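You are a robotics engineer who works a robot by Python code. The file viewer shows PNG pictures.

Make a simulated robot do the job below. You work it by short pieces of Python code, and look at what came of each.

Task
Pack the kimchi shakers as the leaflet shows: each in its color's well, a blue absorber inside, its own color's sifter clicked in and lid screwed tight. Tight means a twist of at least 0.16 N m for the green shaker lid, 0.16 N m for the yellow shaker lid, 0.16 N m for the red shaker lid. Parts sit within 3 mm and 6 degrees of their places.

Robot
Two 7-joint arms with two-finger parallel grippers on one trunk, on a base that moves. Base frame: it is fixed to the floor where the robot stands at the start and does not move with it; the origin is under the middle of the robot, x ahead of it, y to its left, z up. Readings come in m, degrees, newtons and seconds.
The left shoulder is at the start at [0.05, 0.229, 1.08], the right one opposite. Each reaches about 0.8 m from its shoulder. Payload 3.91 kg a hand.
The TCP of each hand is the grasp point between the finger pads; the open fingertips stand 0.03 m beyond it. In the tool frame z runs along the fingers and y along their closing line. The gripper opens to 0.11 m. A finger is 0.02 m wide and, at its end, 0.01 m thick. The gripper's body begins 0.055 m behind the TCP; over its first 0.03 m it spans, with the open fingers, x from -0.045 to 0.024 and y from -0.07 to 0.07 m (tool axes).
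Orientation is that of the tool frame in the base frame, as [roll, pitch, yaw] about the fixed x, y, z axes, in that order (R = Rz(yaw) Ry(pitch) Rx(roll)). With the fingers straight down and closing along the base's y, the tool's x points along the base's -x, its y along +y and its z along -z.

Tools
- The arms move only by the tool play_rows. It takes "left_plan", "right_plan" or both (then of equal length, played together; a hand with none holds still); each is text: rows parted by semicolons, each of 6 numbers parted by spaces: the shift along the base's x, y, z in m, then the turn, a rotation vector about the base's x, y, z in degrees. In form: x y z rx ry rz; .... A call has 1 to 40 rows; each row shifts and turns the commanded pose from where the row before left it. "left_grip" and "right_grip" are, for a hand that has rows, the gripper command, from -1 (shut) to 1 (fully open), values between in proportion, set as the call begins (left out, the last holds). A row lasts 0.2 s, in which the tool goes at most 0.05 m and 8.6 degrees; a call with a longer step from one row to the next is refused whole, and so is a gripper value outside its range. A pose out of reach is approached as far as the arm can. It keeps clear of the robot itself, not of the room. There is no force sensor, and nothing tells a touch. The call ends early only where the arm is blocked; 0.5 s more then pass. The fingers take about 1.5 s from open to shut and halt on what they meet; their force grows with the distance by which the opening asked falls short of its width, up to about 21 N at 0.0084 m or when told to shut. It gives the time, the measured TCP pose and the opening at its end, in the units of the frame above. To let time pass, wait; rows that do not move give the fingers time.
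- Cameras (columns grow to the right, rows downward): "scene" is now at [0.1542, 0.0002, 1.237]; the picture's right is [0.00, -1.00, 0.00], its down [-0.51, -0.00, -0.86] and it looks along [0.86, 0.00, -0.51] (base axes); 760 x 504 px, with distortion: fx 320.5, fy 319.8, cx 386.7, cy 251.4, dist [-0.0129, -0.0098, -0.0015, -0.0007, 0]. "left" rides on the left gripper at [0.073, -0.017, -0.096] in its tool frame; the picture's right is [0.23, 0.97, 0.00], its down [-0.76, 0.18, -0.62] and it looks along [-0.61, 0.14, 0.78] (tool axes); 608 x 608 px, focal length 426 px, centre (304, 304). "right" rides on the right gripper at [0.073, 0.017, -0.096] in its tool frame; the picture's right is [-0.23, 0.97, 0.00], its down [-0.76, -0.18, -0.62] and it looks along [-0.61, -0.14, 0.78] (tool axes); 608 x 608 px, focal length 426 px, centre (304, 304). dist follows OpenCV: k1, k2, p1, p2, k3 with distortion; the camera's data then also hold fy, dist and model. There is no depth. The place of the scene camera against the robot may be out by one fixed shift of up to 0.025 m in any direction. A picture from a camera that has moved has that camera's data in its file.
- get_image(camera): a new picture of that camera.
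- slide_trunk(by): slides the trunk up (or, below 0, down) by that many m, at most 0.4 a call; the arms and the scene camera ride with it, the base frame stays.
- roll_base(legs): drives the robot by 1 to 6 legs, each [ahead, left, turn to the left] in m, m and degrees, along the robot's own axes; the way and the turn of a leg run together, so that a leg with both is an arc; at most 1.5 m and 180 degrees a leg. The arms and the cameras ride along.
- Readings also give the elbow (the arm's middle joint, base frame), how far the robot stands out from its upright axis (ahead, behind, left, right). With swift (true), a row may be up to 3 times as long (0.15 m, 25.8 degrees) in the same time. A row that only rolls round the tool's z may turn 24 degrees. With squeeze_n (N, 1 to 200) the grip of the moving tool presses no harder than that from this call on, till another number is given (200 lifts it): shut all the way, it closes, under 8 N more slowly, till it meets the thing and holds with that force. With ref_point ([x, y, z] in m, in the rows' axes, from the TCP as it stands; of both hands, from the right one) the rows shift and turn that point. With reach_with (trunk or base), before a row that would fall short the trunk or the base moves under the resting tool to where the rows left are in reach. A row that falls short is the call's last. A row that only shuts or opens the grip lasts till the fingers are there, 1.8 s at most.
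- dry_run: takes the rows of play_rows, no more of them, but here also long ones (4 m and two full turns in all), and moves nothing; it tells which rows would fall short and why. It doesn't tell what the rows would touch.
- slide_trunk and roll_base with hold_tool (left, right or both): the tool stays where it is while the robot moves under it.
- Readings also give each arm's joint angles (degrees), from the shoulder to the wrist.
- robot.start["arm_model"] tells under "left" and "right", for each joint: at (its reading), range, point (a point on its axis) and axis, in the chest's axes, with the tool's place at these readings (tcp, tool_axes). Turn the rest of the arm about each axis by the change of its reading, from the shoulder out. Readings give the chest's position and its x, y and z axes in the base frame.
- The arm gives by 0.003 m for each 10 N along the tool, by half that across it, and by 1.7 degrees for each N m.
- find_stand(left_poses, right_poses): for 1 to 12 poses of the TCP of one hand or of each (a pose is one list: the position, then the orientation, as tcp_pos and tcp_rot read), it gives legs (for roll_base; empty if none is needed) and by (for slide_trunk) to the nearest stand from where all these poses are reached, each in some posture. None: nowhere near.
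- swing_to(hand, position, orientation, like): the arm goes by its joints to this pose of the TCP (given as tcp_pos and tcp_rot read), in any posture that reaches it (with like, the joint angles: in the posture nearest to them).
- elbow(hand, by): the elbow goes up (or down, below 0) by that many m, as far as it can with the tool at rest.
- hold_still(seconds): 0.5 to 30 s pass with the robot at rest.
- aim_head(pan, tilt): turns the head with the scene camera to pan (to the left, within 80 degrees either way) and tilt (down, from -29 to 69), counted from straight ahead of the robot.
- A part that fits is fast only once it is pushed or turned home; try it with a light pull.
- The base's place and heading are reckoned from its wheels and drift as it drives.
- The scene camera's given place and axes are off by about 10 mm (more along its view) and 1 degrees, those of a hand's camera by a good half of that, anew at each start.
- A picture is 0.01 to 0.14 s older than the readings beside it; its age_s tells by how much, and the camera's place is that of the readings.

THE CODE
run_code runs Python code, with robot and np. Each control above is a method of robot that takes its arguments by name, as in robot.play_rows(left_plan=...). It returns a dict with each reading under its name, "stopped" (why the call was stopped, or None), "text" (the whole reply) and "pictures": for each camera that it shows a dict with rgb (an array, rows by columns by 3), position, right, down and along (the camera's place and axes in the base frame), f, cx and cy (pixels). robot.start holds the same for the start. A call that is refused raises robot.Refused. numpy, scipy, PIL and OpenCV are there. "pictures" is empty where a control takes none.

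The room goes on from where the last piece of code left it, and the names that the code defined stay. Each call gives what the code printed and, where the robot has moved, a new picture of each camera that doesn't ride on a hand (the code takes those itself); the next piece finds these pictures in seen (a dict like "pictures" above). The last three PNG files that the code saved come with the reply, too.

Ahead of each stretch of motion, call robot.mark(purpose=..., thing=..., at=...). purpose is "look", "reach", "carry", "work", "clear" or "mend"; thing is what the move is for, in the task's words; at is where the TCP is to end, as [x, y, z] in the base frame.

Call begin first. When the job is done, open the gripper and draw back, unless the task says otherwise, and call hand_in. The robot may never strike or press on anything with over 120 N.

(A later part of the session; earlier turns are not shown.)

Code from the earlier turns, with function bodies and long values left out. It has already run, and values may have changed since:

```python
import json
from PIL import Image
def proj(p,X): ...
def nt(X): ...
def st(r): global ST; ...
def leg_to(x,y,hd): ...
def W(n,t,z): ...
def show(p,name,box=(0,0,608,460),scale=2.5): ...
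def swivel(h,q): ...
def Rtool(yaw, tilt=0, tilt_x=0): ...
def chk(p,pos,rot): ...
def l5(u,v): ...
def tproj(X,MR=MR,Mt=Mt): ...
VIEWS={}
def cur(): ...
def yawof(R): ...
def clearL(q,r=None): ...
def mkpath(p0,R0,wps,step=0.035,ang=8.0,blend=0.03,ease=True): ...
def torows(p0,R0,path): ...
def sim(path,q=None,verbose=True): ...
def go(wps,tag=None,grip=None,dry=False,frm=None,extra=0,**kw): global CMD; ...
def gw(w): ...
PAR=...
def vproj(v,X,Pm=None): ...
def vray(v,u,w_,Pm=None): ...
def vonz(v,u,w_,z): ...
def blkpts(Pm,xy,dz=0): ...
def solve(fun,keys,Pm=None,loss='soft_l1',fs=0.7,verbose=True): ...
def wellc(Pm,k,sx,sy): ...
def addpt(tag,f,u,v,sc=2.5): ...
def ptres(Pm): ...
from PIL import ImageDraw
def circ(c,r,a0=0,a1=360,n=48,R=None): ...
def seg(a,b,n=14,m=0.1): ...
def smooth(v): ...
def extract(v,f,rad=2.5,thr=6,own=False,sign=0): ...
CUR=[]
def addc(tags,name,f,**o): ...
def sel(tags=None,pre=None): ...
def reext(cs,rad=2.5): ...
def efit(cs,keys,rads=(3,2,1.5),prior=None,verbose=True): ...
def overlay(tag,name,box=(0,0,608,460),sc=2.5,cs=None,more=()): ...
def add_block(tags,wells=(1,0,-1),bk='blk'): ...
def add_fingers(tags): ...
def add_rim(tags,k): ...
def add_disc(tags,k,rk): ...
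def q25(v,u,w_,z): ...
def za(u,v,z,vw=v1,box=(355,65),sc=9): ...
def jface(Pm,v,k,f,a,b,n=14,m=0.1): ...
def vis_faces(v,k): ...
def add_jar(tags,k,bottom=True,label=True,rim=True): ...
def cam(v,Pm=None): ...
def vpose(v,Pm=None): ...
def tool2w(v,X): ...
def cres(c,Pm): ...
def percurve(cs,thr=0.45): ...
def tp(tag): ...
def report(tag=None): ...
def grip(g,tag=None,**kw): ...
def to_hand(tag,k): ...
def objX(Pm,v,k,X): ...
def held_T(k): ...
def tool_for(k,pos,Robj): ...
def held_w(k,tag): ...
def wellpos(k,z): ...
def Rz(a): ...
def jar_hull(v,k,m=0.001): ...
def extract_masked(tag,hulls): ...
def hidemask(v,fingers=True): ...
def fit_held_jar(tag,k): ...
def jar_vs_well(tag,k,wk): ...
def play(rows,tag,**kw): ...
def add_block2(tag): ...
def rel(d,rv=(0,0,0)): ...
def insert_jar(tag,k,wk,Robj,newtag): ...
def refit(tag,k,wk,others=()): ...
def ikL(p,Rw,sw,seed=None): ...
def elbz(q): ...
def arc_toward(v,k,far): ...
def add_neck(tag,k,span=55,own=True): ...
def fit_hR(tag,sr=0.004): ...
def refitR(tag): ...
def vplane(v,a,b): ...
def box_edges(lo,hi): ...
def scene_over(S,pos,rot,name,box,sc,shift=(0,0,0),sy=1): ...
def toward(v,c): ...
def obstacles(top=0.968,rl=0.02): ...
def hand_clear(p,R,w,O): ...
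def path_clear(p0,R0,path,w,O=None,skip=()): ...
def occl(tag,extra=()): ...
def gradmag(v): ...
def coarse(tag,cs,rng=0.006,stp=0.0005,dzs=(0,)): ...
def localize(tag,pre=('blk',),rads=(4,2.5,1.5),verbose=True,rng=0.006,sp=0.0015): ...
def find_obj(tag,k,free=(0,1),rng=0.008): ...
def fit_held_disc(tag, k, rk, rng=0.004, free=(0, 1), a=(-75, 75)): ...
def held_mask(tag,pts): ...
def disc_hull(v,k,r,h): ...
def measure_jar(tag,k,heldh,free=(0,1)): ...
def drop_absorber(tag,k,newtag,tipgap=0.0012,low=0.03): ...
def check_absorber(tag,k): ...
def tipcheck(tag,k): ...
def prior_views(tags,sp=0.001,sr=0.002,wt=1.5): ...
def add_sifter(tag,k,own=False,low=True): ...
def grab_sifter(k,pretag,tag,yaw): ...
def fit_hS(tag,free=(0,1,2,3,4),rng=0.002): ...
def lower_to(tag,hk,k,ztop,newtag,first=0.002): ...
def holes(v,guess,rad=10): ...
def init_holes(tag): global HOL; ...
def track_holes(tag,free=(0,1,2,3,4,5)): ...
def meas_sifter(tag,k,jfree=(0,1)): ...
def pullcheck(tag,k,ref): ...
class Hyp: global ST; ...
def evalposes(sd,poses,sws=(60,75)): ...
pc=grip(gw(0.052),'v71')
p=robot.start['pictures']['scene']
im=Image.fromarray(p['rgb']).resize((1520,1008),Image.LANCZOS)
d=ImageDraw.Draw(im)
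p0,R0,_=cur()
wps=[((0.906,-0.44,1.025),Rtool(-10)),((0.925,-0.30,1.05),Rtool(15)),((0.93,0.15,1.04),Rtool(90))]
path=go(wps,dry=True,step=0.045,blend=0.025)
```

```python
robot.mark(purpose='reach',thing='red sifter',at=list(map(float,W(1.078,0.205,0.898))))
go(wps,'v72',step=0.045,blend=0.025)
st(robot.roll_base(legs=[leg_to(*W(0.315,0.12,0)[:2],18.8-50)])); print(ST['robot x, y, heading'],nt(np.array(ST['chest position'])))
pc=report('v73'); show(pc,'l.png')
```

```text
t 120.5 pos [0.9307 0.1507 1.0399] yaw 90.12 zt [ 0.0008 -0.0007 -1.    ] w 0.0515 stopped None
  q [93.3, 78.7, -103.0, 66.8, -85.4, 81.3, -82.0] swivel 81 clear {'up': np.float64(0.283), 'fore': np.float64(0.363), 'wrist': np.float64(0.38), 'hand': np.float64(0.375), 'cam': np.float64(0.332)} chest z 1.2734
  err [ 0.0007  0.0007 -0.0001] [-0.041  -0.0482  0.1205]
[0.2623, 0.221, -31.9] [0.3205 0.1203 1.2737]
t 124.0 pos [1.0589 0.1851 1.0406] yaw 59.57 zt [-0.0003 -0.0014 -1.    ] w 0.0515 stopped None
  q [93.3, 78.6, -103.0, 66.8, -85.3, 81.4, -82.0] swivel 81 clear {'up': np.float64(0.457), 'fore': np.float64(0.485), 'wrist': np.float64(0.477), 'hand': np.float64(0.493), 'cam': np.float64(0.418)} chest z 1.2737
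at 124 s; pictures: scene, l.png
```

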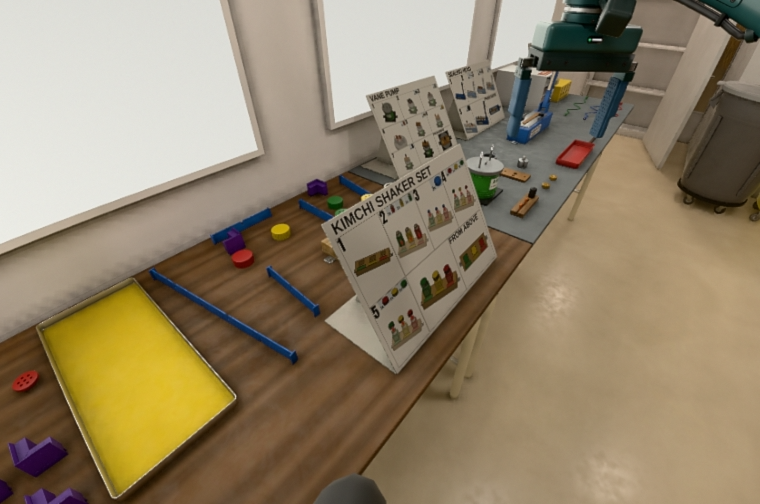

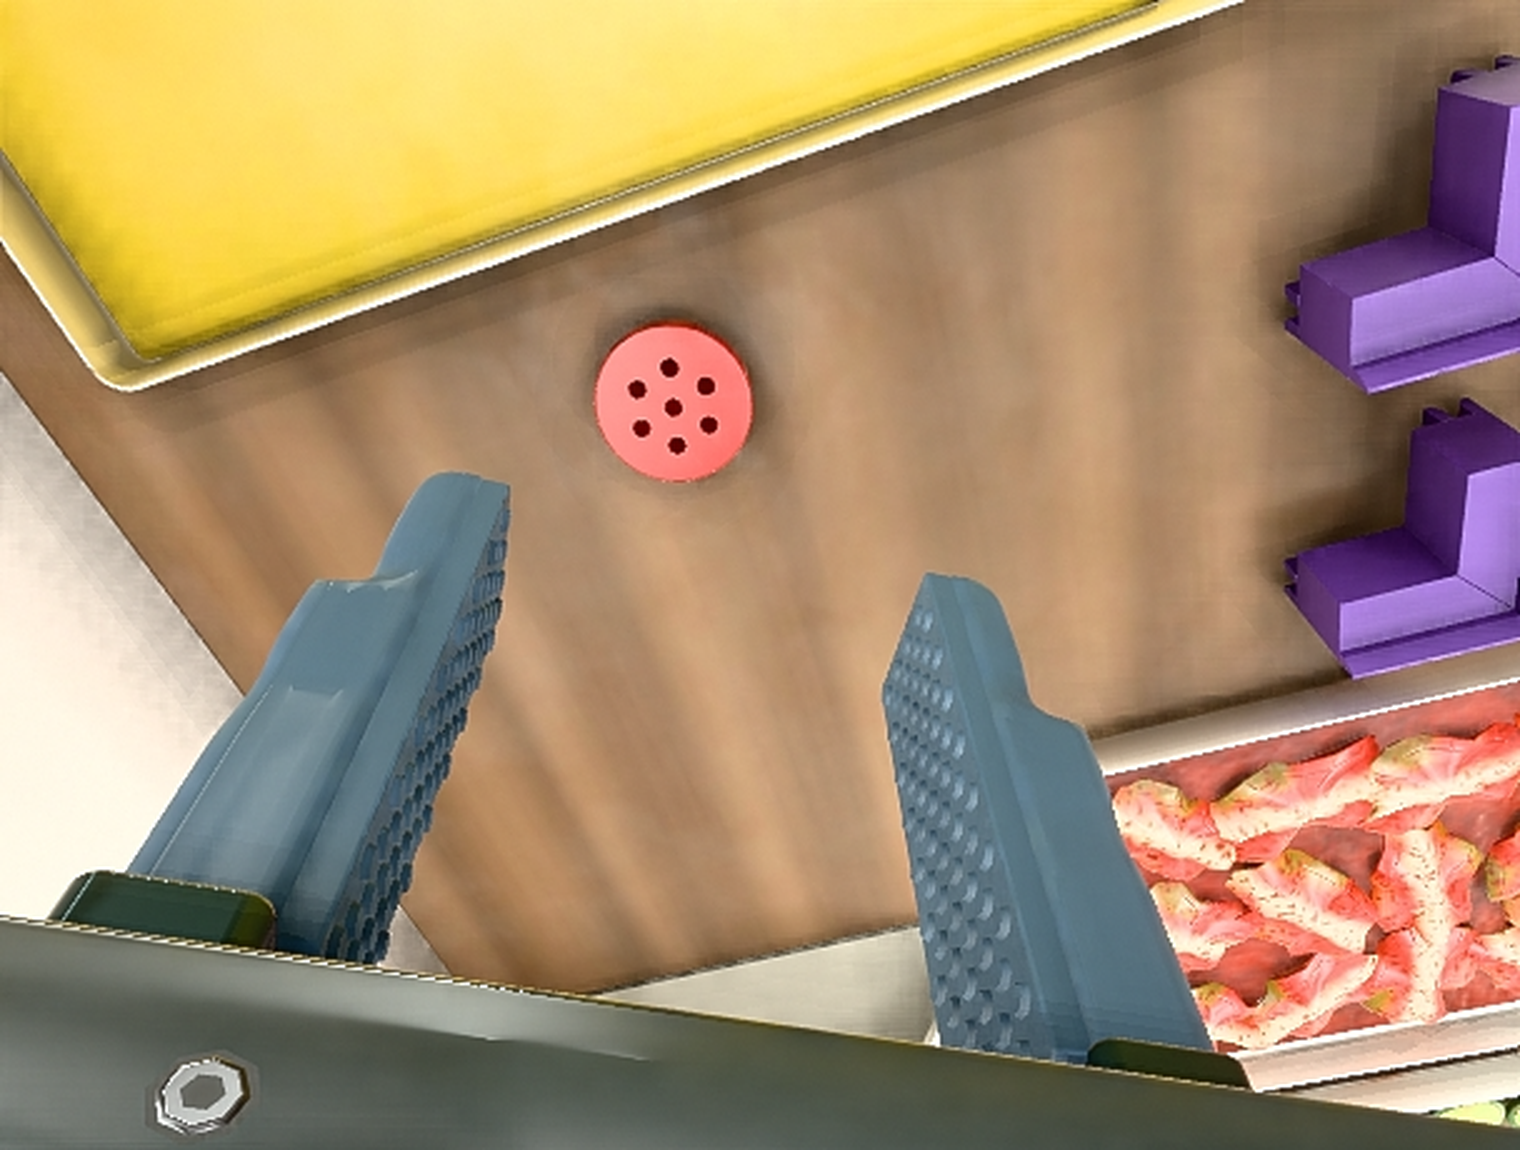

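```python
v=VIEWS['v73']; PAR['sR']=q25(v,673,407,0.871); print(PAR['sR'])
add_sifter('v73','sR',low=False); find_obj('v73','sR',(0,1),0.003)
print('tray',q25(v,690,190,0.875),q25(v,130,388,0.875))
Rg=Rtool(60); tgt=PAR['sR']+[0,0,0.027]
wps=[(tgt+[0,0,0.06],Rg),(tgt+[0,0,0.014],Rg)]
path=go(wps,dry=True,step=0.03)
pc=go(wps,'v74',step=0.03); show(pc,'l.png')
v=VIEWS['v74']; add_sifter('v74','sR'); find_obj('v74','sR',(0,1,2),0.005)
p,R=tp('v74'); print('sifter in tool',R.inv().apply(PAR['sR']-p))
```

```text
[1.08   0.2062 0.871 ]
rms 0.452 n 48
   sR [1.0799 0.2064 0.871 ] +- [0.0001 0.0001]
tray [1.0593 0.161  0.875 ] [1.203  0.1613 0.875 ]
sim: rows 6 worst (np.float64(0.425), 'cam', 0) q [  74.   68. -106.   46.  -71.   63.  -95.] swivel 63
every row is in reach
t 125.5 pos [1.0787 0.2081 0.911 ] yaw 60.12 zt [-0.0051 -0.003  -1.    ] w 0.0515 stopped None
  q [72.6, 68.5, -104.4, 47.0, -72.4, 63.8, -94.2] swivel 64 clear {'up': np.float64(0.45), 'fore': np.float64(0.484), 'wrist': np.float64(0.508), 'hand': np.float64(0.532), 'cam': np.float64(0.454)} chest z 1.2738
  err [-0.0012  0.0017 -0.001 ] [-0.1697  0.2947  0.1225]
rms 0.425 n 71
   sR [1.0791 0.2066 0.8692] +- [0.0001 0.0001 0.0002]
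sifter in tool [ 0.0008 -0.0013  0.0418]
at 126 s; pictures: scene, l.png
```

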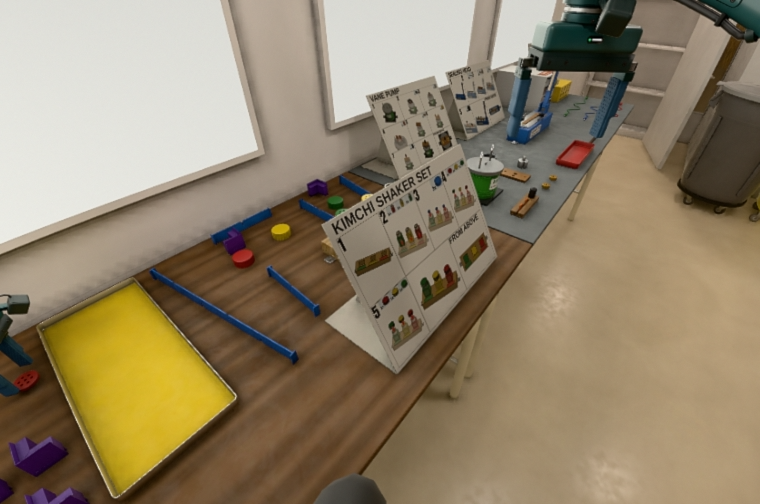

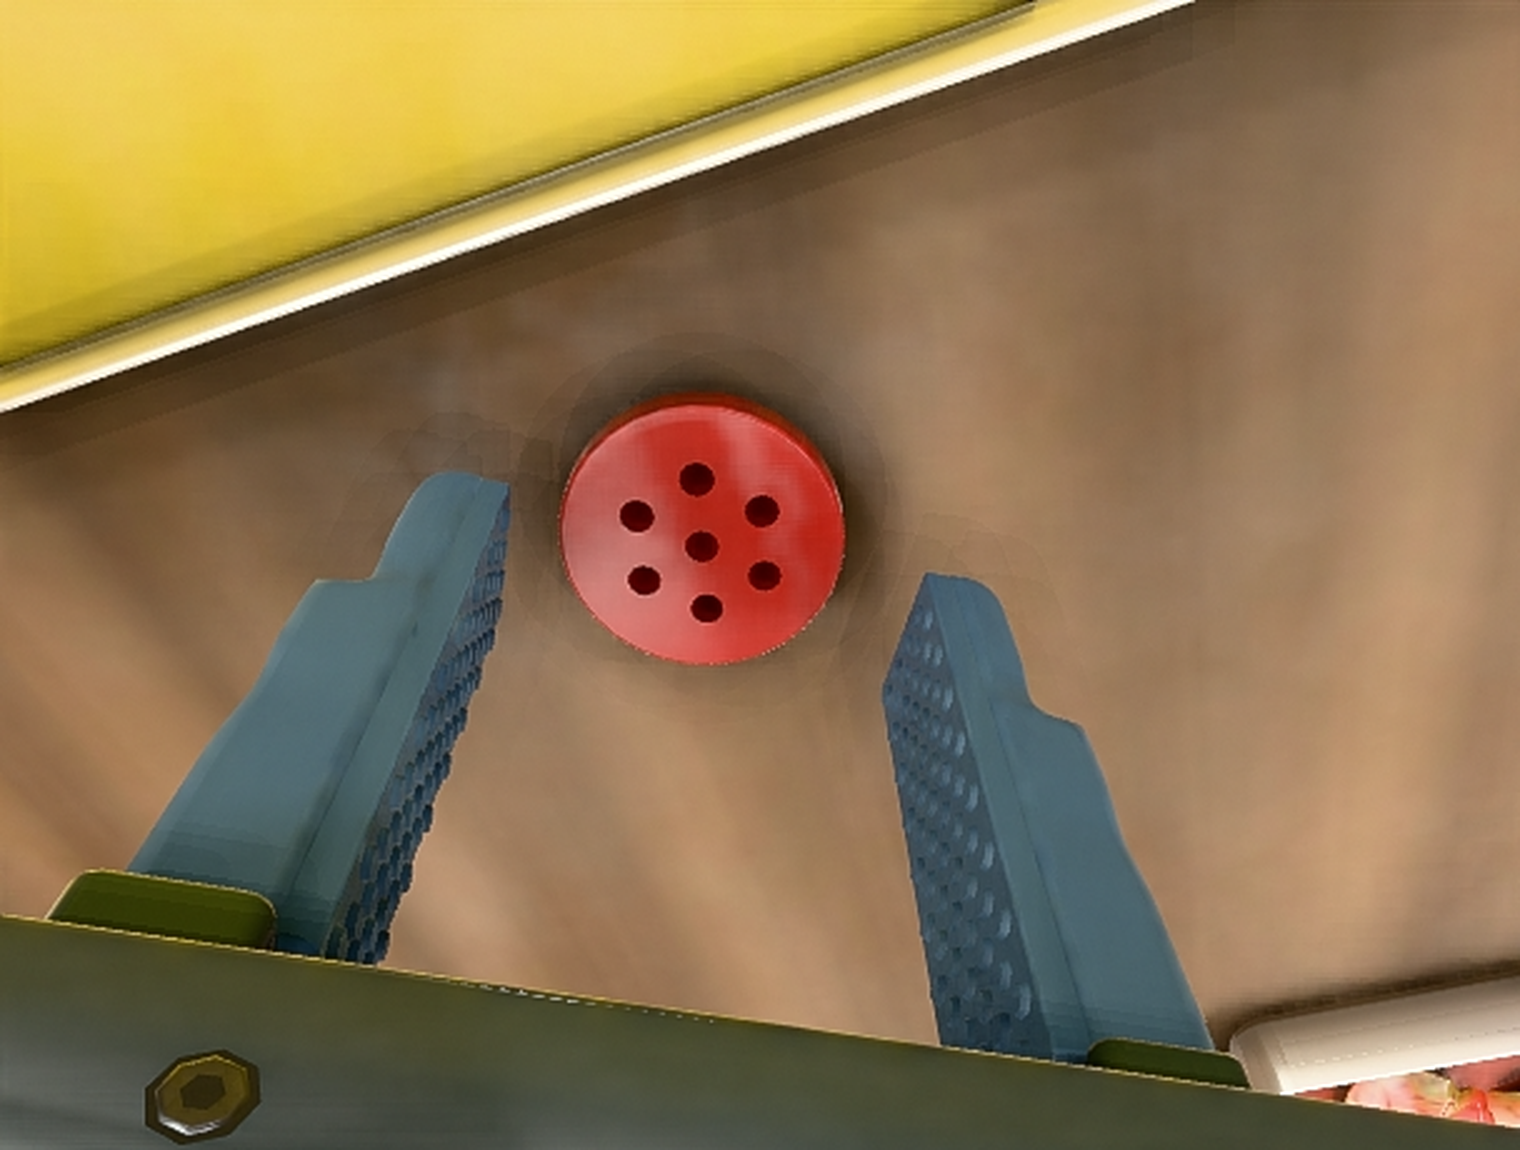

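```python
uv=holes(v,np.array([[701,546],[696,479],[761,511],[764,576],[706,608],[644,580],[637,516]])/2.5-.5)
H=np.array([vonz(v,a,b,PAR['sR'][2]) for a,b in uv]); ring=np.linalg.norm(H[1:]-H[1:].mean(0),axis=1).mean(); ring0=np.linalg.norm(HOL[1:]-HOL[1:].mean(0),axis=1).mean()
dz=(cam(v)[0][2]-PAR['sR'][2])*(1-ring0/ring); print('ring',ring*1000,ring0*1000,'dz',dz)
d=PAR['sR']+[0,0,0.027+dz/2]-p; print(d)
pc=play([rel([d[0],d[1],d[2]*0.6]),rel([0,0,d[2]*0.4])],'v75'); show(pc,'l.png')
add_sifter('v75','sR'); find_obj('v75','sR',(0,1,2),0.003)
p,R=tp('v75'); print('sifter in tool',R.inv().apply(PAR['sR']-p))
```

```text
ring 9.89453854501017 9.859547715562211 dz 0.0004771142769773757
[ 0.0005 -0.0015 -0.0145]
t 126.4 pos [1.0792 0.2048 0.8968] yaw 60.07 zt [-0.0048 -0.0039 -1.    ] w 0.0515 stopped None
  q [70.1, 66.4, -104.0, 43.8, -70.7, 62.5, -95.6] swivel 62 clear {'up': np.float64(0.446), 'fore': np.float64(0.478), 'wrist': np.float64(0.508), 'hand': np.float64(0.534), 'cam': np.float64(0.457)} chest z 1.2738
rms 0.416 n 71
   sR [1.0786 0.2058 0.8692] +- [0.0001 0.0001 0.0002]
sifter in tool [-0.0008  0.0009  0.0277]
at 126 s; pictures: scene, l.png
```

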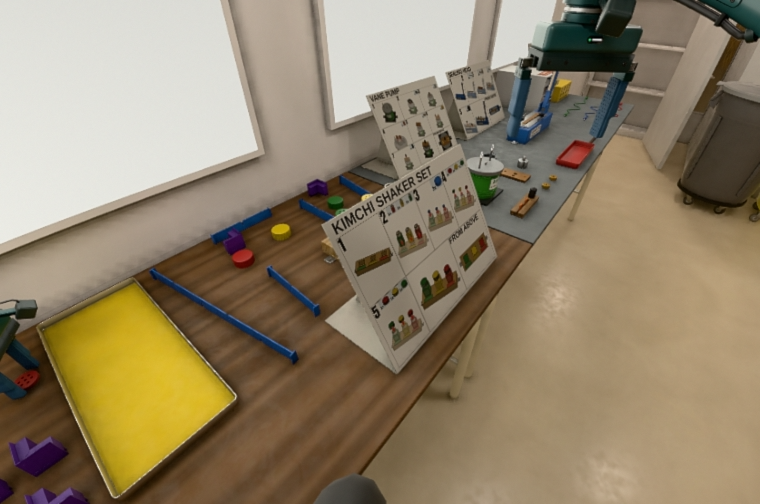

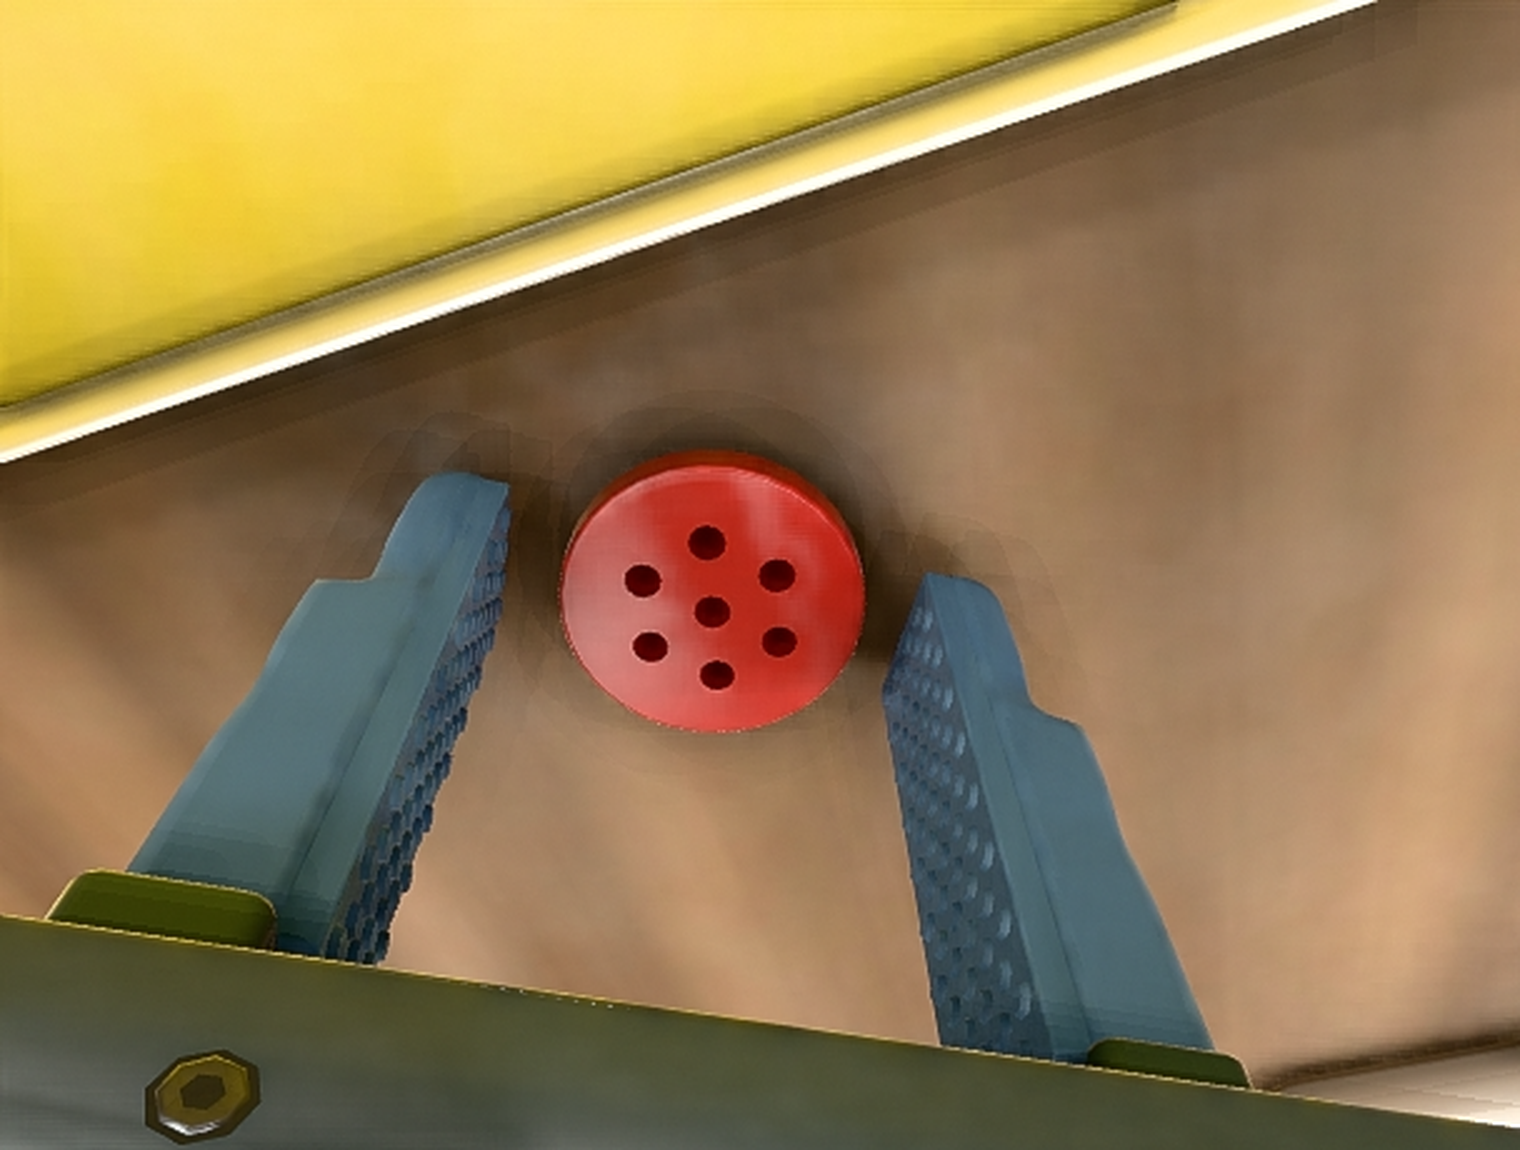

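```python
grab_sifter('sR','v75','v76',60); init_holes('v76')
overlay('v76','l.png',(190,150,380,320),6)
P_=[('wR sift',PAR['wR'][:3]+[0,0,0.033],Rtool(0)),('lR',PAR['lR']+[0,0,0.02],Rtool(150)),('lY',PAR['lY']+[0,0,0.02],Rtool(150)),('lG',PAR['lG']+[0,0,0.02],Rtool(150)),
    ('wY',PAR['wY'][:3]+[0,0,0.03],Rtool(150)),('wG',PAR['wG'][:3]+[0,0,0.03],Rtool(150))]
for sd in ((0.315,-0.37,-57),(0.315,-0.43,-57),(0.315,-0.50,-57),(0.32,-0.48,-63)):
    evalposes(sd,P_,sws=(78,))
```

```text
t 126.9 pos [1.0792 0.2049 0.8968] yaw 60.09 zt [-0.0044 -0.0038 -1.    ] w 0.0377 stopped None
  q [70.1, 66.4, -104.0, 43.8, -70.7, 62.5, -95.6] swivel 62 clear {'up': np.float64(0.446), 'fore': np.float64(0.478), 'wrist': np.float64(0.508), 'hand': np.float64(0.534), 'cam': np.float64(0.457)} chest z 1.2737
expected [-0.0008  0.0009  0.0277  0.      0.      0.    ]
rms 0.386 n 101
   hS [-0.0005  0.0002  0.0271 -0.0209  0.0073  0.    ] +- [0.0002 0.0001 0.0003 0.0065 0.0068]
    v76 hS_n 33 mean -0.30 rms 0.51
holes [ 0.0002 -0.0001 -0.    ] [0.0099 0.0098 0.0099 0.0099 0.0099 0.01  ]
stand (0.315, -0.37, -57)
   wR sift 78 e 0.000 [  89.   49. -105.   74.  -86.   75.  -99.] up 0.084 fore 0.123 wrist 0.121
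   lR 78 e 0.000 [ 190.  102. -209.   52.  -88.   68.   -7.] up 0.047 fore 0.083 wrist 0.287
   lY 78 e 0.000 [ 58.  64. -78.  38. -85.  69.  -1.] up 0.035 fore 0.074 wrist 0.308
   lG 78 e 0.137 [  72.   31. -112.    8.  -61.   62.    1.] up 0.015 fore 0.036 wrist 0.271
   wY 78 e 0.000 [  91.   67. -107.   92.  -90.   74.   52.] up 0.087 fore 0.126 wrist 0.122
   wG 78 e 0.000 [ 102.   83. -118.  103.  -93.   73.   47.] up 0.092 fore 0.118 wrist 0.122
stand (0.315, -0.43, -57)
   wR sift 78 e 0.000 [  91.   60. -106.   86.  -88.   74.  -98.] up 0.087 fore 0.127 wrist 0.121
   lR 78 e 0.000 [ 171.  103. -189.   48.  -87.   68.  -16.] up 0.032 fore 0.055 wrist 0.287
   lY 78 e 0.000 [ 48.  71. -67.  42. -86.  69.  -5.] up 0.035 fore 0.069 wrist 0.308
   lG 78 e 0.045 [ 70.  36. -98.   8. -72.  68.  -4.] up 0.018 fore 0.045 wrist 0.293
   wY 78 e 0.000 [  95.   77. -112.  100.  -92.   73.   50.] up 0.089 fore 0.122 wrist 0.122
   wG 78 e 0.000 [ 67.  94. -84. 108. -94.  73.  41.] up 0.091 fore 0.107 wrist 0.122
stand (0.315, -0.5, -57)
   wR sift 78 e 0.000 [  94.   73. -110.   97.  -91.   74.  -99.] up 0.090 fore 0.125 wrist 0.121
   lR 78 e 0.000 [ 165.  104. -181.   37.  -85.   69.  -29.] up 0.025 fore 0.040 wrist 0.287
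   lY 78 e 0.000 [ 31.  75. -49.  41. -85.  69. -13.] up 0.033 fore 0.060 wrist 0.308
   lG 78 e 0.000 [ 66.  52. -87.  27. -83.  70.   1.] up 0.031 fore 0.070 wrist 0.305
   wY 78 e 0.000 [-19.  92.   1. 106. -93.  73.  44.] up 0.091 fore 0.112 wrist 0.122
   wG 78 e 0.000 [  83.  106. -101.  111.  -95.   73.   32.] up 0.092 fore 0.093 wrist 0.122
stand (0.32, -0.48, -63)
   wR sift 78 e 0.000 [  98.   80. -114.  100.  -91.   74.  -97.] up 0.090 fore 0.129 wrist 0.121
   lR 78 e 0.000 [ 133.  109. -150.   43.  -86.   69.  -26.] up 0.028 fore 0.043 wrist 0.287
   lY 78 e 0.000 [ 171.  102. -189.   48.  -87.   68.  -10.] up 0.037 fore 0.066 wrist 0.308
   lG 78 e 0.000 [ 60.  63. -80.  38. -85.  69.   6.] up 0.039 fore 0.086 wrist 0.305
   wY 78 e 0.000 [ 76.  97. -93. 109. -94.  73.  46.] up 0.091 fore 0.116 wrist 0.122
   wG 78 e 0.000 [  85.  113. -103.  113.  -95.   73.   34.] up 0.093 fore 0.095 wrist 0.122
at 127 s; pictures: scene, l.png
```

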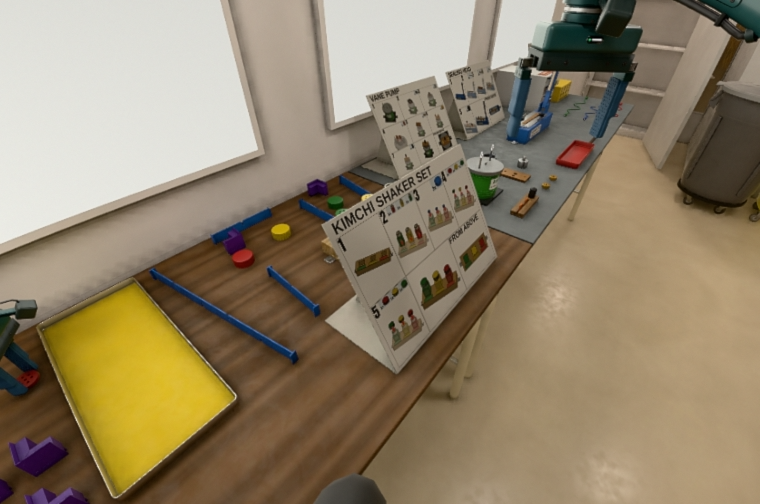

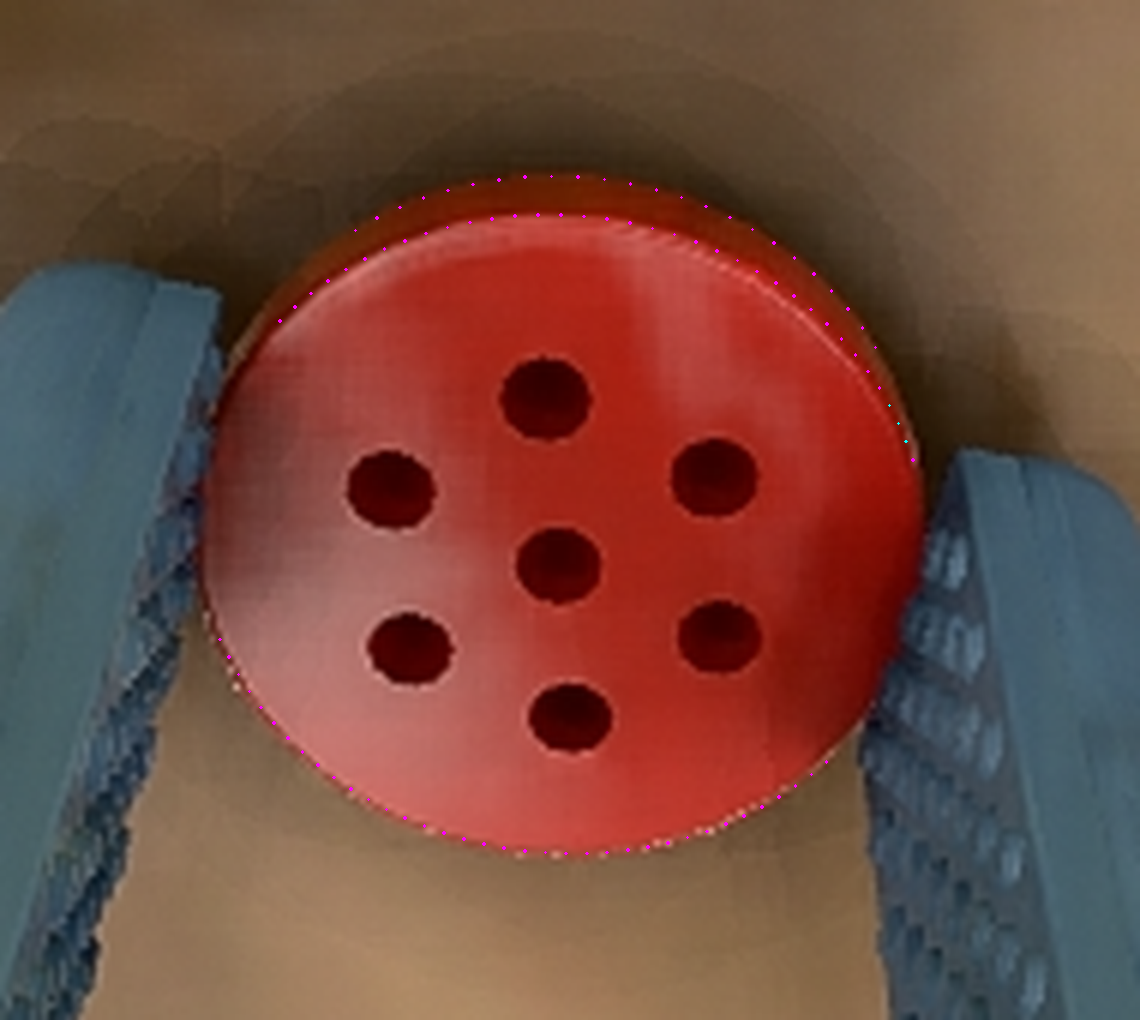

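```python
PAR['hS'][3:]=0; fit_hS('v76',free=(0,1,2)); init_holes('v76')
print(robot.start['arm_model']['left'] if isinstance(robot.start['arm_model']['left'],str) else json.dumps(robot.start['arm_model']['left'],default=lambda o:np.asarray(o).tolist())[:1500])
```

```text
rms 0.442 n 100
   hS [-0.0005  0.0003  0.0273  0.      0.      0.    ] +- [0.0001 0.0001 0.0002]
    v76 hS_n 32 mean -0.19 rms 0.61
holes [ 0.0003 -0.0002  0.    ] [0.0099 0.0099 0.0099 0.0099 0.0099 0.0099]
{"at": [108.93, 32.91, -82.78, 80.16, -76.68, 109.6, -129.35], "range": [[-66.0, 170.0], [-23.0, 147.0], [-147.0, 147.0], [2.0, 144.0], [-164.0, 164.0], [-115.0, 115.0], [-172.0, 172.0]], "point": [[0.05, 0.1646, 0.0], [0.05, 0.229, 0.0], [0.1239, 0.2795, 0.0253], [0.3056, 0.3808, 0.0903], [0.377, 0.3245, 0.1269], [0.499, 0.176, 0.1955], [0.4991, 0.176, 0.1405]], "axis": [[0.0, -1.0, 0.0], [-0.3244, 0.0, 0.9459], [-0.7941, -0.5433, -0.2724], [0.3864, -0.1055, -0.9163], [-0.5979, 0.7277, -0.336], [0.7724, 0.6352, 0.0012], [-0.0013, -0.0004, 1.0]], "slides": [false, false, false, false, false, false, false], "tcp": [0.4992, 0.1761, 0.0055], "tool_axes": [[-1.0, -0.0014, -0.0013], [-0.0014, 1.0, 0.0004], [0.0013, 0.0004, -1.0]]}
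at 127 s; pictures: none, as the robot has not moved
```

```python
def relpose(p,R,a,b):
    """pose riding with the robot from stand a to stand b (n,t,hd)"""
    Q=Rz(b[2]-a[2]); return Q.apply(np.array(p)-[a[0],a[1],0])+[b[0],b[1],0],Q*R
def here():
    c=nt(np.array(ST['chest position'])); return (c[0],c[1],ST['robot x, y, heading'][2]-18.8)
def simseq(q,p0,R0,wps,name):
    path=mkpath(p0,R0,wps,step=0.03,ang=15,ease=False); mn={}; dq=0; sw=[]; j4=180
    for p,R in path:
        q1=sim([(p,R)],q,verbose=False); dq=max(dq,np.abs(q1-q)[:6].max()); q=q1; sw.append(swivel('left',q)); j4=min(j4,q[3])
        for k,x in clearL(q).items(): mn[k]=min(mn.get(k,9),round(float(x),3))
    print('   %-8s'%name,q.round(0),'dq %.0f j4min %.0f sw %.0f..%.0f'%(dq,j4,min(sw),max(sw)),{k:mn[k] for k in ('up','fore','cam')})
    return q,path[-1][0],path[-1][1]
def tryst(sd):
    print('stand',sd); p0,R0,_=cur(); q=np.array(ST['left_joint angles'],float)
    pe,Re=np.array([0.92,-0.615,1.055]),Rtool(-5); pa,Ra=relpose(pe,Re,sd,here())
    q,_,_=simseq(q,p0,R0,[(p0+[0,0,0.04],R0),(pa,Ra)],'lift')
    with Hyp(*sd):
        p,R=pe,Re; Rv=Rtool(100)
        q,p,R=simseq(q,p,R,[(PAR['wR'][:3]+[0,0,0.033],Rv)],'wR')
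        for l,w in (('lR','wR'),('lY','wY'),('lG','wG')):
            q,p,R=simseq(q,p,R,[(p+[0,0,0.04],Rv),(PAR[l]+[-0.02,0,0.13],Rv),(PAR[l]+[0,0,0.015],Rv)],l)
            q,p,R=simseq(q,p,R,[(PAR[l]+[-0.02,0,0.14],Rv),(PAR[w][:3]+[0,0,0.07],Rv),(PAR[w][:3]+[0,0,0.025],Rv)],w)
for sd in ((0.315,-0.50,-57),(0.32,-0.46,-65),(0.33,-0.44,-72),(0.34,-0.42,-80)): tryst(sd)
```

```text
stand (0.315, -0.5, -57)
   lift     [  94.   77.  -99.   97.  -90.   84. -108.] dq 8 j4min 49 sw 66..85 {'up': 0.451, 'fore': 0.331, 'cam': 0.273}
   wR       [  88.   73. -102.   97.  -92.   76.    1.] dq 1 j4min 97 sw 81..85 {'up': 0.083, 'fore': 0.122, 'cam': 0.078}
   lR       [  74.   82. -144.   35.  -26.   55.  -91.] dq 26 j4min 35 sw 22..84 {'up': 0.067, 'fore': 0.095, 'cam': 0.17}
   wR       [  92.   73. -109.   96.  -91.   73.    1.] dq 26 j4min 44 sw 45..85 {'up': 0.074, 'fore': 0.088, 'cam': 0.169}
   lY       [  72.   75. -120.   40.  -53.   58.  -68.] dq 10 j4min 40 sw 46..82 {'up': 0.062, 'fore': 0.097, 'cam': 0.171}
   wY       [  95.   90. -112.  106.  -95.   74.   -6.] dq 9 j4min 48 sw 54..85 {'up': 0.074, 'fore': 0.1, 'cam': 0.169}
   lG       [  71.   51. -106.   26.  -67.   66.  -51.] dq 12 j4min 26 sw 62..83 {'up': 0.037, 'fore': 0.076, 'cam': 0.173}
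   wG       [  97.  107. -113.  110.  -98.   76.  -18.] dq 11 j4min 37 sw 65..88 {'up': 0.057, 'fore': 0.077, 'cam': 0.169}
stand (0.32, -0.46, -65)
   lift     [  93.   84.  -99.   99.  -91.   85. -105.] dq 8 j4min 48 sw 65..86 {'up': 0.451, 'fore': 0.371, 'cam': 0.307}
   wR       [  88.   80. -102.   99.  -93.   76.    4.] dq 1 j4min 99 sw 80..85 {'up': 0.085, 'fore': 0.129, 'cam': 0.078}
   lR       [ 116.  103. -153.   46.  -66.   60.  -76.] dq 20 j4min 46 sw 56..85 {'up': 0.057, 'fore': 0.078, 'cam': 0.17}
   wR       [  84.   80. -100.   98.  -93.   75.    4.] dq 20 j4min 53 sw 63..84 {'up': 0.066, 'fore': 0.085, 'cam': 0.169}
   lY       [  75.   85. -125.   48.  -53.   54.  -64.] dq 12 j4min 48 sw 43..84 {'up': 0.075, 'fore': 0.116, 'cam': 0.171}
   wY       [  86.   97. -103.  109.  -95.   73.   -2.] dq 12 j4min 55 sw 54..84 {'up': 0.081, 'fore': 0.111, 'cam': 0.169}
   lG       [  68.   62. -101.   36.  -70.   64.  -45.] dq 10 j4min 36 sw 64..84 {'up': 0.048, 'fore': 0.096, 'cam': 0.173}
   wG       [  88.  113. -106.  113.  -97.   73.  -14.] dq 9 j4min 44 sw 67..84 {'up': 0.062, 'fore': 0.094, 'cam': 0.169}
stand (0.33, -0.44, -72)
   lift     [  92.   94.  -97.  104.  -91.   85. -103.] dq 10 j4min 49 sw 65..87 {'up': 0.451, 'fore': 0.413, 'cam': 0.347}
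   wR       [  87.   89. -102.  103.  -94.   75.    6.] dq 1 j4min 103 sw 80..86 {'up': 0.086, 'fore': 0.132, 'cam': 0.078}
   lR       [ 113.  118. -134.   51.  -83.   65.  -72.] dq 9 j4min 51 sw 73..85 {'up': 0.039, 'fore': 0.057, 'cam': 0.17}
   wR       [  85.   89. -102.  103.  -94.   74.    6.] dq 9 j4min 57 sw 74..84 {'up': 0.052, 'fore': 0.069, 'cam': 0.169}
   lY       [  95.   97. -141.   55.  -60.   54.  -60.] dq 14 j4min 55 sw 48..84 {'up': 0.079, 'fore': 0.117, 'cam': 0.171}
   wY       [  85.  106. -104.  112.  -96.   73.   -1.] dq 13 j4min 61 sw 60..83 {'up': 0.079, 'fore': 0.116, 'cam': 0.169}
   lG       [  69.   73. -107.   46.  -67.   60.  -41.] dq 9 j4min 46 sw 57..83 {'up': 0.064, 'fore': 0.124, 'cam': 0.173}
   wG       [  87.  123. -107.  117.  -97.   73.  -13.] dq 8 j4min 53 sw 62..84 {'up': 0.073, 'fore': 0.097, 'cam': 0.169}
stand (0.34, -0.42, -80)
   lift     [  90.  104.  -95.  107.  -92.   85. -102.] dq 11 j4min 49 sw 66..87 {'up': 0.452, 'fore': 0.463, 'cam': 0.393}
   wR       [  87.  100. -103.  107.  -94.   75.    8.] dq 2 j4min 107 sw 80..86 {'up': 0.088, 'fore': 0.132, 'cam': 0.078}
   lR       [ 110.  130. -124.   54.  -89.   67.  -72.] dq 6 j4min 54 sw 79..85 {'up': 0.031, 'fore': 0.047, 'cam': 0.17}
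   wR       [  85.   99. -103.  107.  -94.   73.    8.] dq 6 j4min 60 sw 78..84 {'up': 0.044, 'fore': 0.06, 'cam': 0.169}
   lY       [ 106.  114. -135.   59.  -79.   61.  -55.] dq 10 j4min 59 sw 66..83 {'up': 0.061, 'fore': 0.101, 'cam': 0.171}
   wY       [  84.  116. -104.  116.  -96.   71.    0.] dq 10 j4min 64 sw 69..81 {'up': 0.069, 'fore': 0.106, 'cam': 0.169}
   lG       [  73.   83. -117.   53.  -62.   55.  -39.] dq 9 j4min 53 sw 50..81 {'up': 0.076, 'fore': 0.132, 'cam': 0.173}
   wG       [  86.  134. -107.  119.  -98.   71.  -14.] dq 8 j4min 59 sw 58..82 {'up': 0.082, 'fore': 0.099, 'cam': 0.169}
at 127 s; pictures: none, as the robot has not moved
```

```python
sdC=(0.318,-0.46,-65)
pe,Re=np.array([0.912,-0.62,1.05]),Rtool(-10); pa,Ra=relpose(pe,Re,sdC,here()); print(pa,yawof(Ra))
p0,R0,_=cur(); wps=[(p0+[-0.003,0,0.035],R0),(pa,Ra)]
path=go(wps,dry=True,step=0.04,blend=0.025)
robot.mark(purpose='carry',thing='red sifter',at=list(map(float,W(0.9035,-0.6315,1.001))))
go(wps,'v77',step=0.04,blend=0.025); track_holes('v77')
print(ST['robot x, y, heading'])
h0=ST['robot x, y, heading'][2]; m=W(0.314,-0.30,0)
l1=leg_to(m[0],m[1],h0)
old=ST['robot x, y, heading']; ST['robot x, y, heading']=[m[0],m[1],h0]; l2=leg_to(*W(sdC[0],sdC[1],0)[:2],18.8+sdC[2]); ST['robot x, y, heading']=old
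print(l1,l2)
if ST['left_gripper_width']>0.035 and swivel('left',ST['left_joint angles'])<92:
    st(robot.roll_base(legs=[l1,l2])); print(here()); pc=report('v78'); show(pc,'l.png')
```

```text
[0.9351 0.1129 1.05  ] 4.299999999999999
sim: rows 9 worst (np.float64(0.306), 'cam', 8) q [  92.   84.  -99.  100.  -91.   84. -109.] swivel 86
every row is in reach
t 129.2 pos [0.9334 0.1128 1.0489] yaw 4.19 zt [ 0.0028 -0.0041 -1.    ] w 0.0377 stopped None
  q [89.2, 84.0, -95.2, 100.6, -91.3, 84.0, -108.3] swivel 86 clear {'up': np.float64(0.458), 'fore': np.float64(0.361), 'wrist': np.float64(0.348), 'hand': np.float64(0.324), 'cam': np.float64(0.306)} chest z 1.2737
  err [-0.0017 -0.0002 -0.0011] [-0.237  -0.1591 -0.1092]
in-hand [-0.0005  0.0003  0.0273  0.0014 -0.0008  0.0014] change mm [ 0.0543 -0.0129 -0.0434] rms 0.04
[0.2622, 0.2213, -31.9]
[0.32537668390069713, -0.27346240177067055, 0.0] [0.1379515792344074, -0.08196796899818319, -14.300000000000004]
(np.float64(0.3229738384912672), np.float64(-0.47587148438440485), -65.1)
t 133.7 pos [ 0.9141 -0.6383  1.0507] yaw -10.27 zt [ 0.0038 -0.0043 -1.    ] w 0.0377 stopped None
  q [89.2, 84.0, -95.2, 100.5, -91.3, 84.0, -108.3] swivel 86 clear {'up': np.float64(0.088), 'fore': np.float64(0.14), 'wrist': np.float64(0.135), 'hand': np.float64(0.147), 'cam': np.float64(0.069)} chest z 1.2745
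at 134 s; pictures: scene, l.png
```

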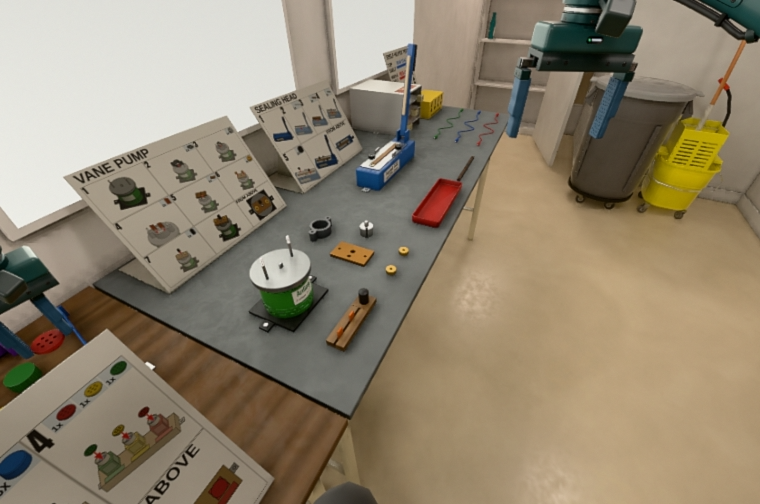

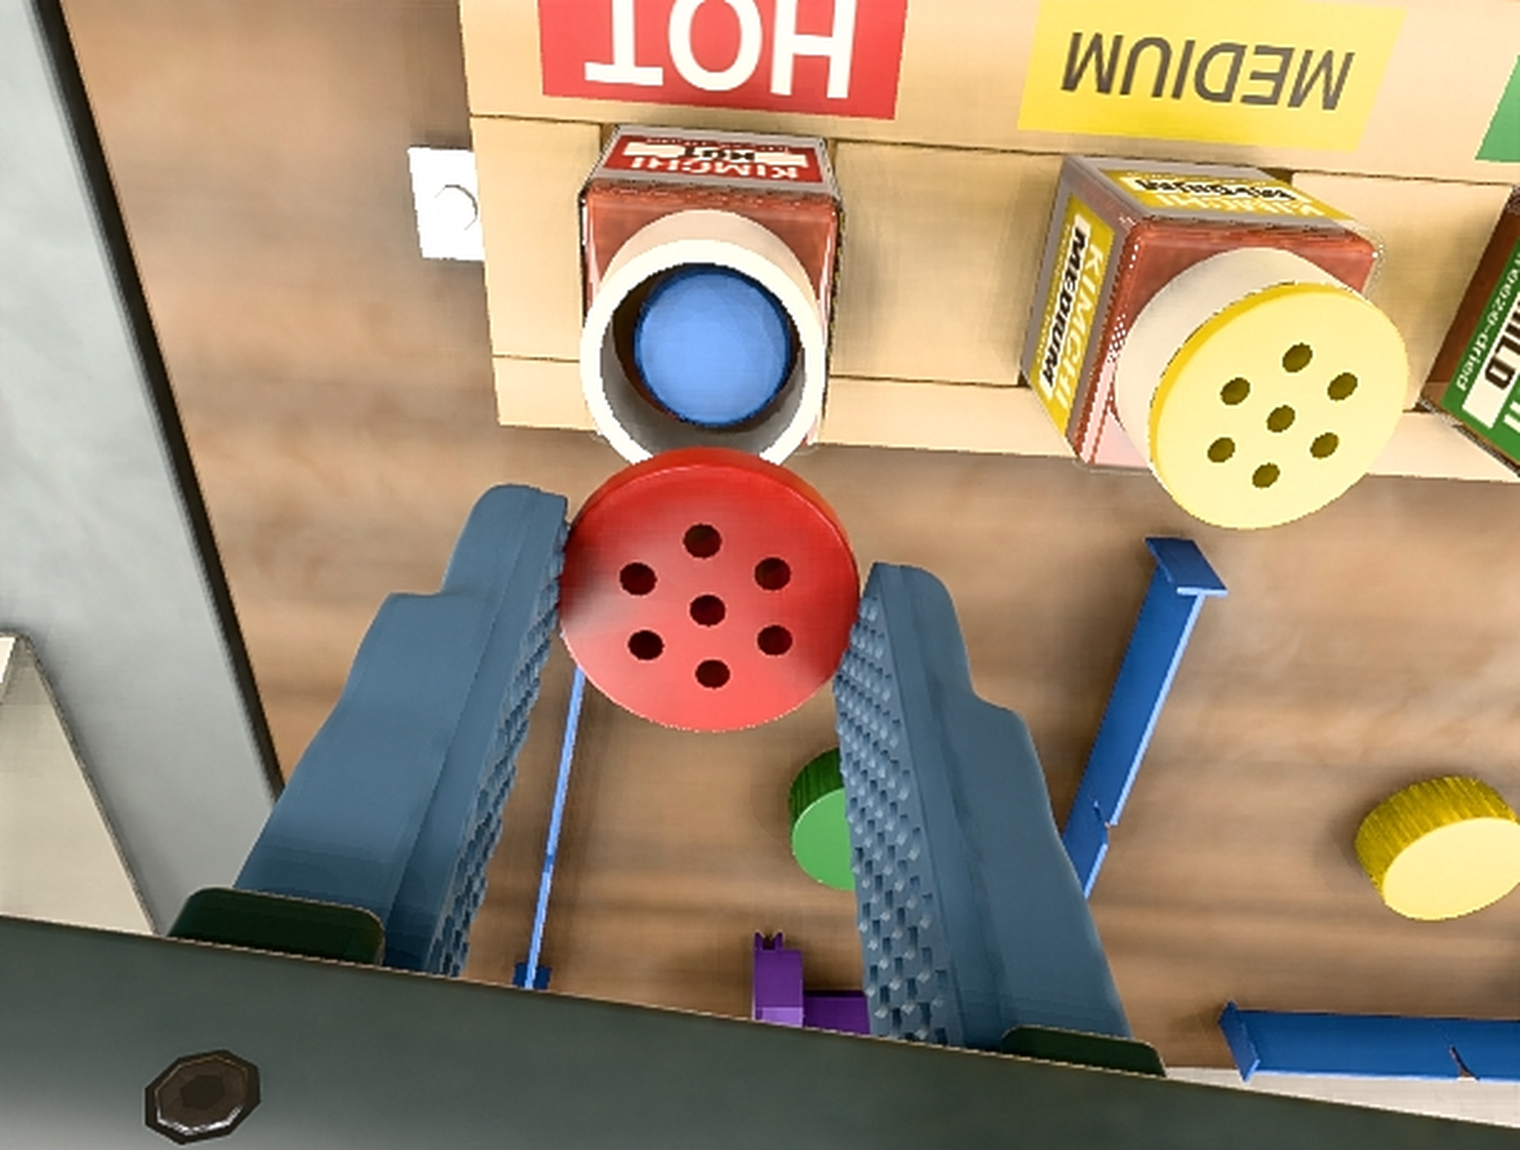

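```python
v=VIEWS['v78']; track_holes('v78')
cR=q25(v,703,362,0.968); cY=q25(v,1281,418,0.9731); print(cR-PAR['wR'][:3],cY[:2]-PAR['wY'][:2])
ang=np.arctan2(*(cY-cR)[:2][::-1])-np.arctan2(*(PAR['wY'][:3]-PAR['wR'][:3])[:2][::-1]); print('yaw err',np.degrees(ang))
PAR['d_v78'][:2]=-(cR-PAR['wR'][:3])[:2]; PAR['d_v78'][5]=-ang
occl('v78',disc_hull(v,'hS',.0198,.005)); add_block2('v78')
cs=sel(['v78'],pre=['blk']); d,sc,n=coarse('v78',cs,0.003); PAR['d_v78'][:3]-=d
efit(cs,{'d_v78':None},rads=(4,2.5,1.5),prior=lambda Pm:np.tile(Pm['d_v78'][3:5]/0.002*0.25,16)); percurve(cs,0.7)
overlay('v78','l.png',(100,0,608,300),3)
```

```text
in-hand [-0.0004  0.0002  0.0272  0.0002  0.0019  0.0007] change mm [ 0.0753 -0.0159 -0.122 ] rms 0.02
[-0.0018 -0.01    0.    ] [ 0.0006 -0.0096]
yaw err -1.4706496686289594
rms 0.164 n 121
   d_v78 [ 0.0004  0.0099 -0.0003 -0.0005 -0.0002  0.0101] +- [0.0001 0.0001 0.0001 0.0004 0.0004 0.0004]
at 134 s; pictures: l.png
```

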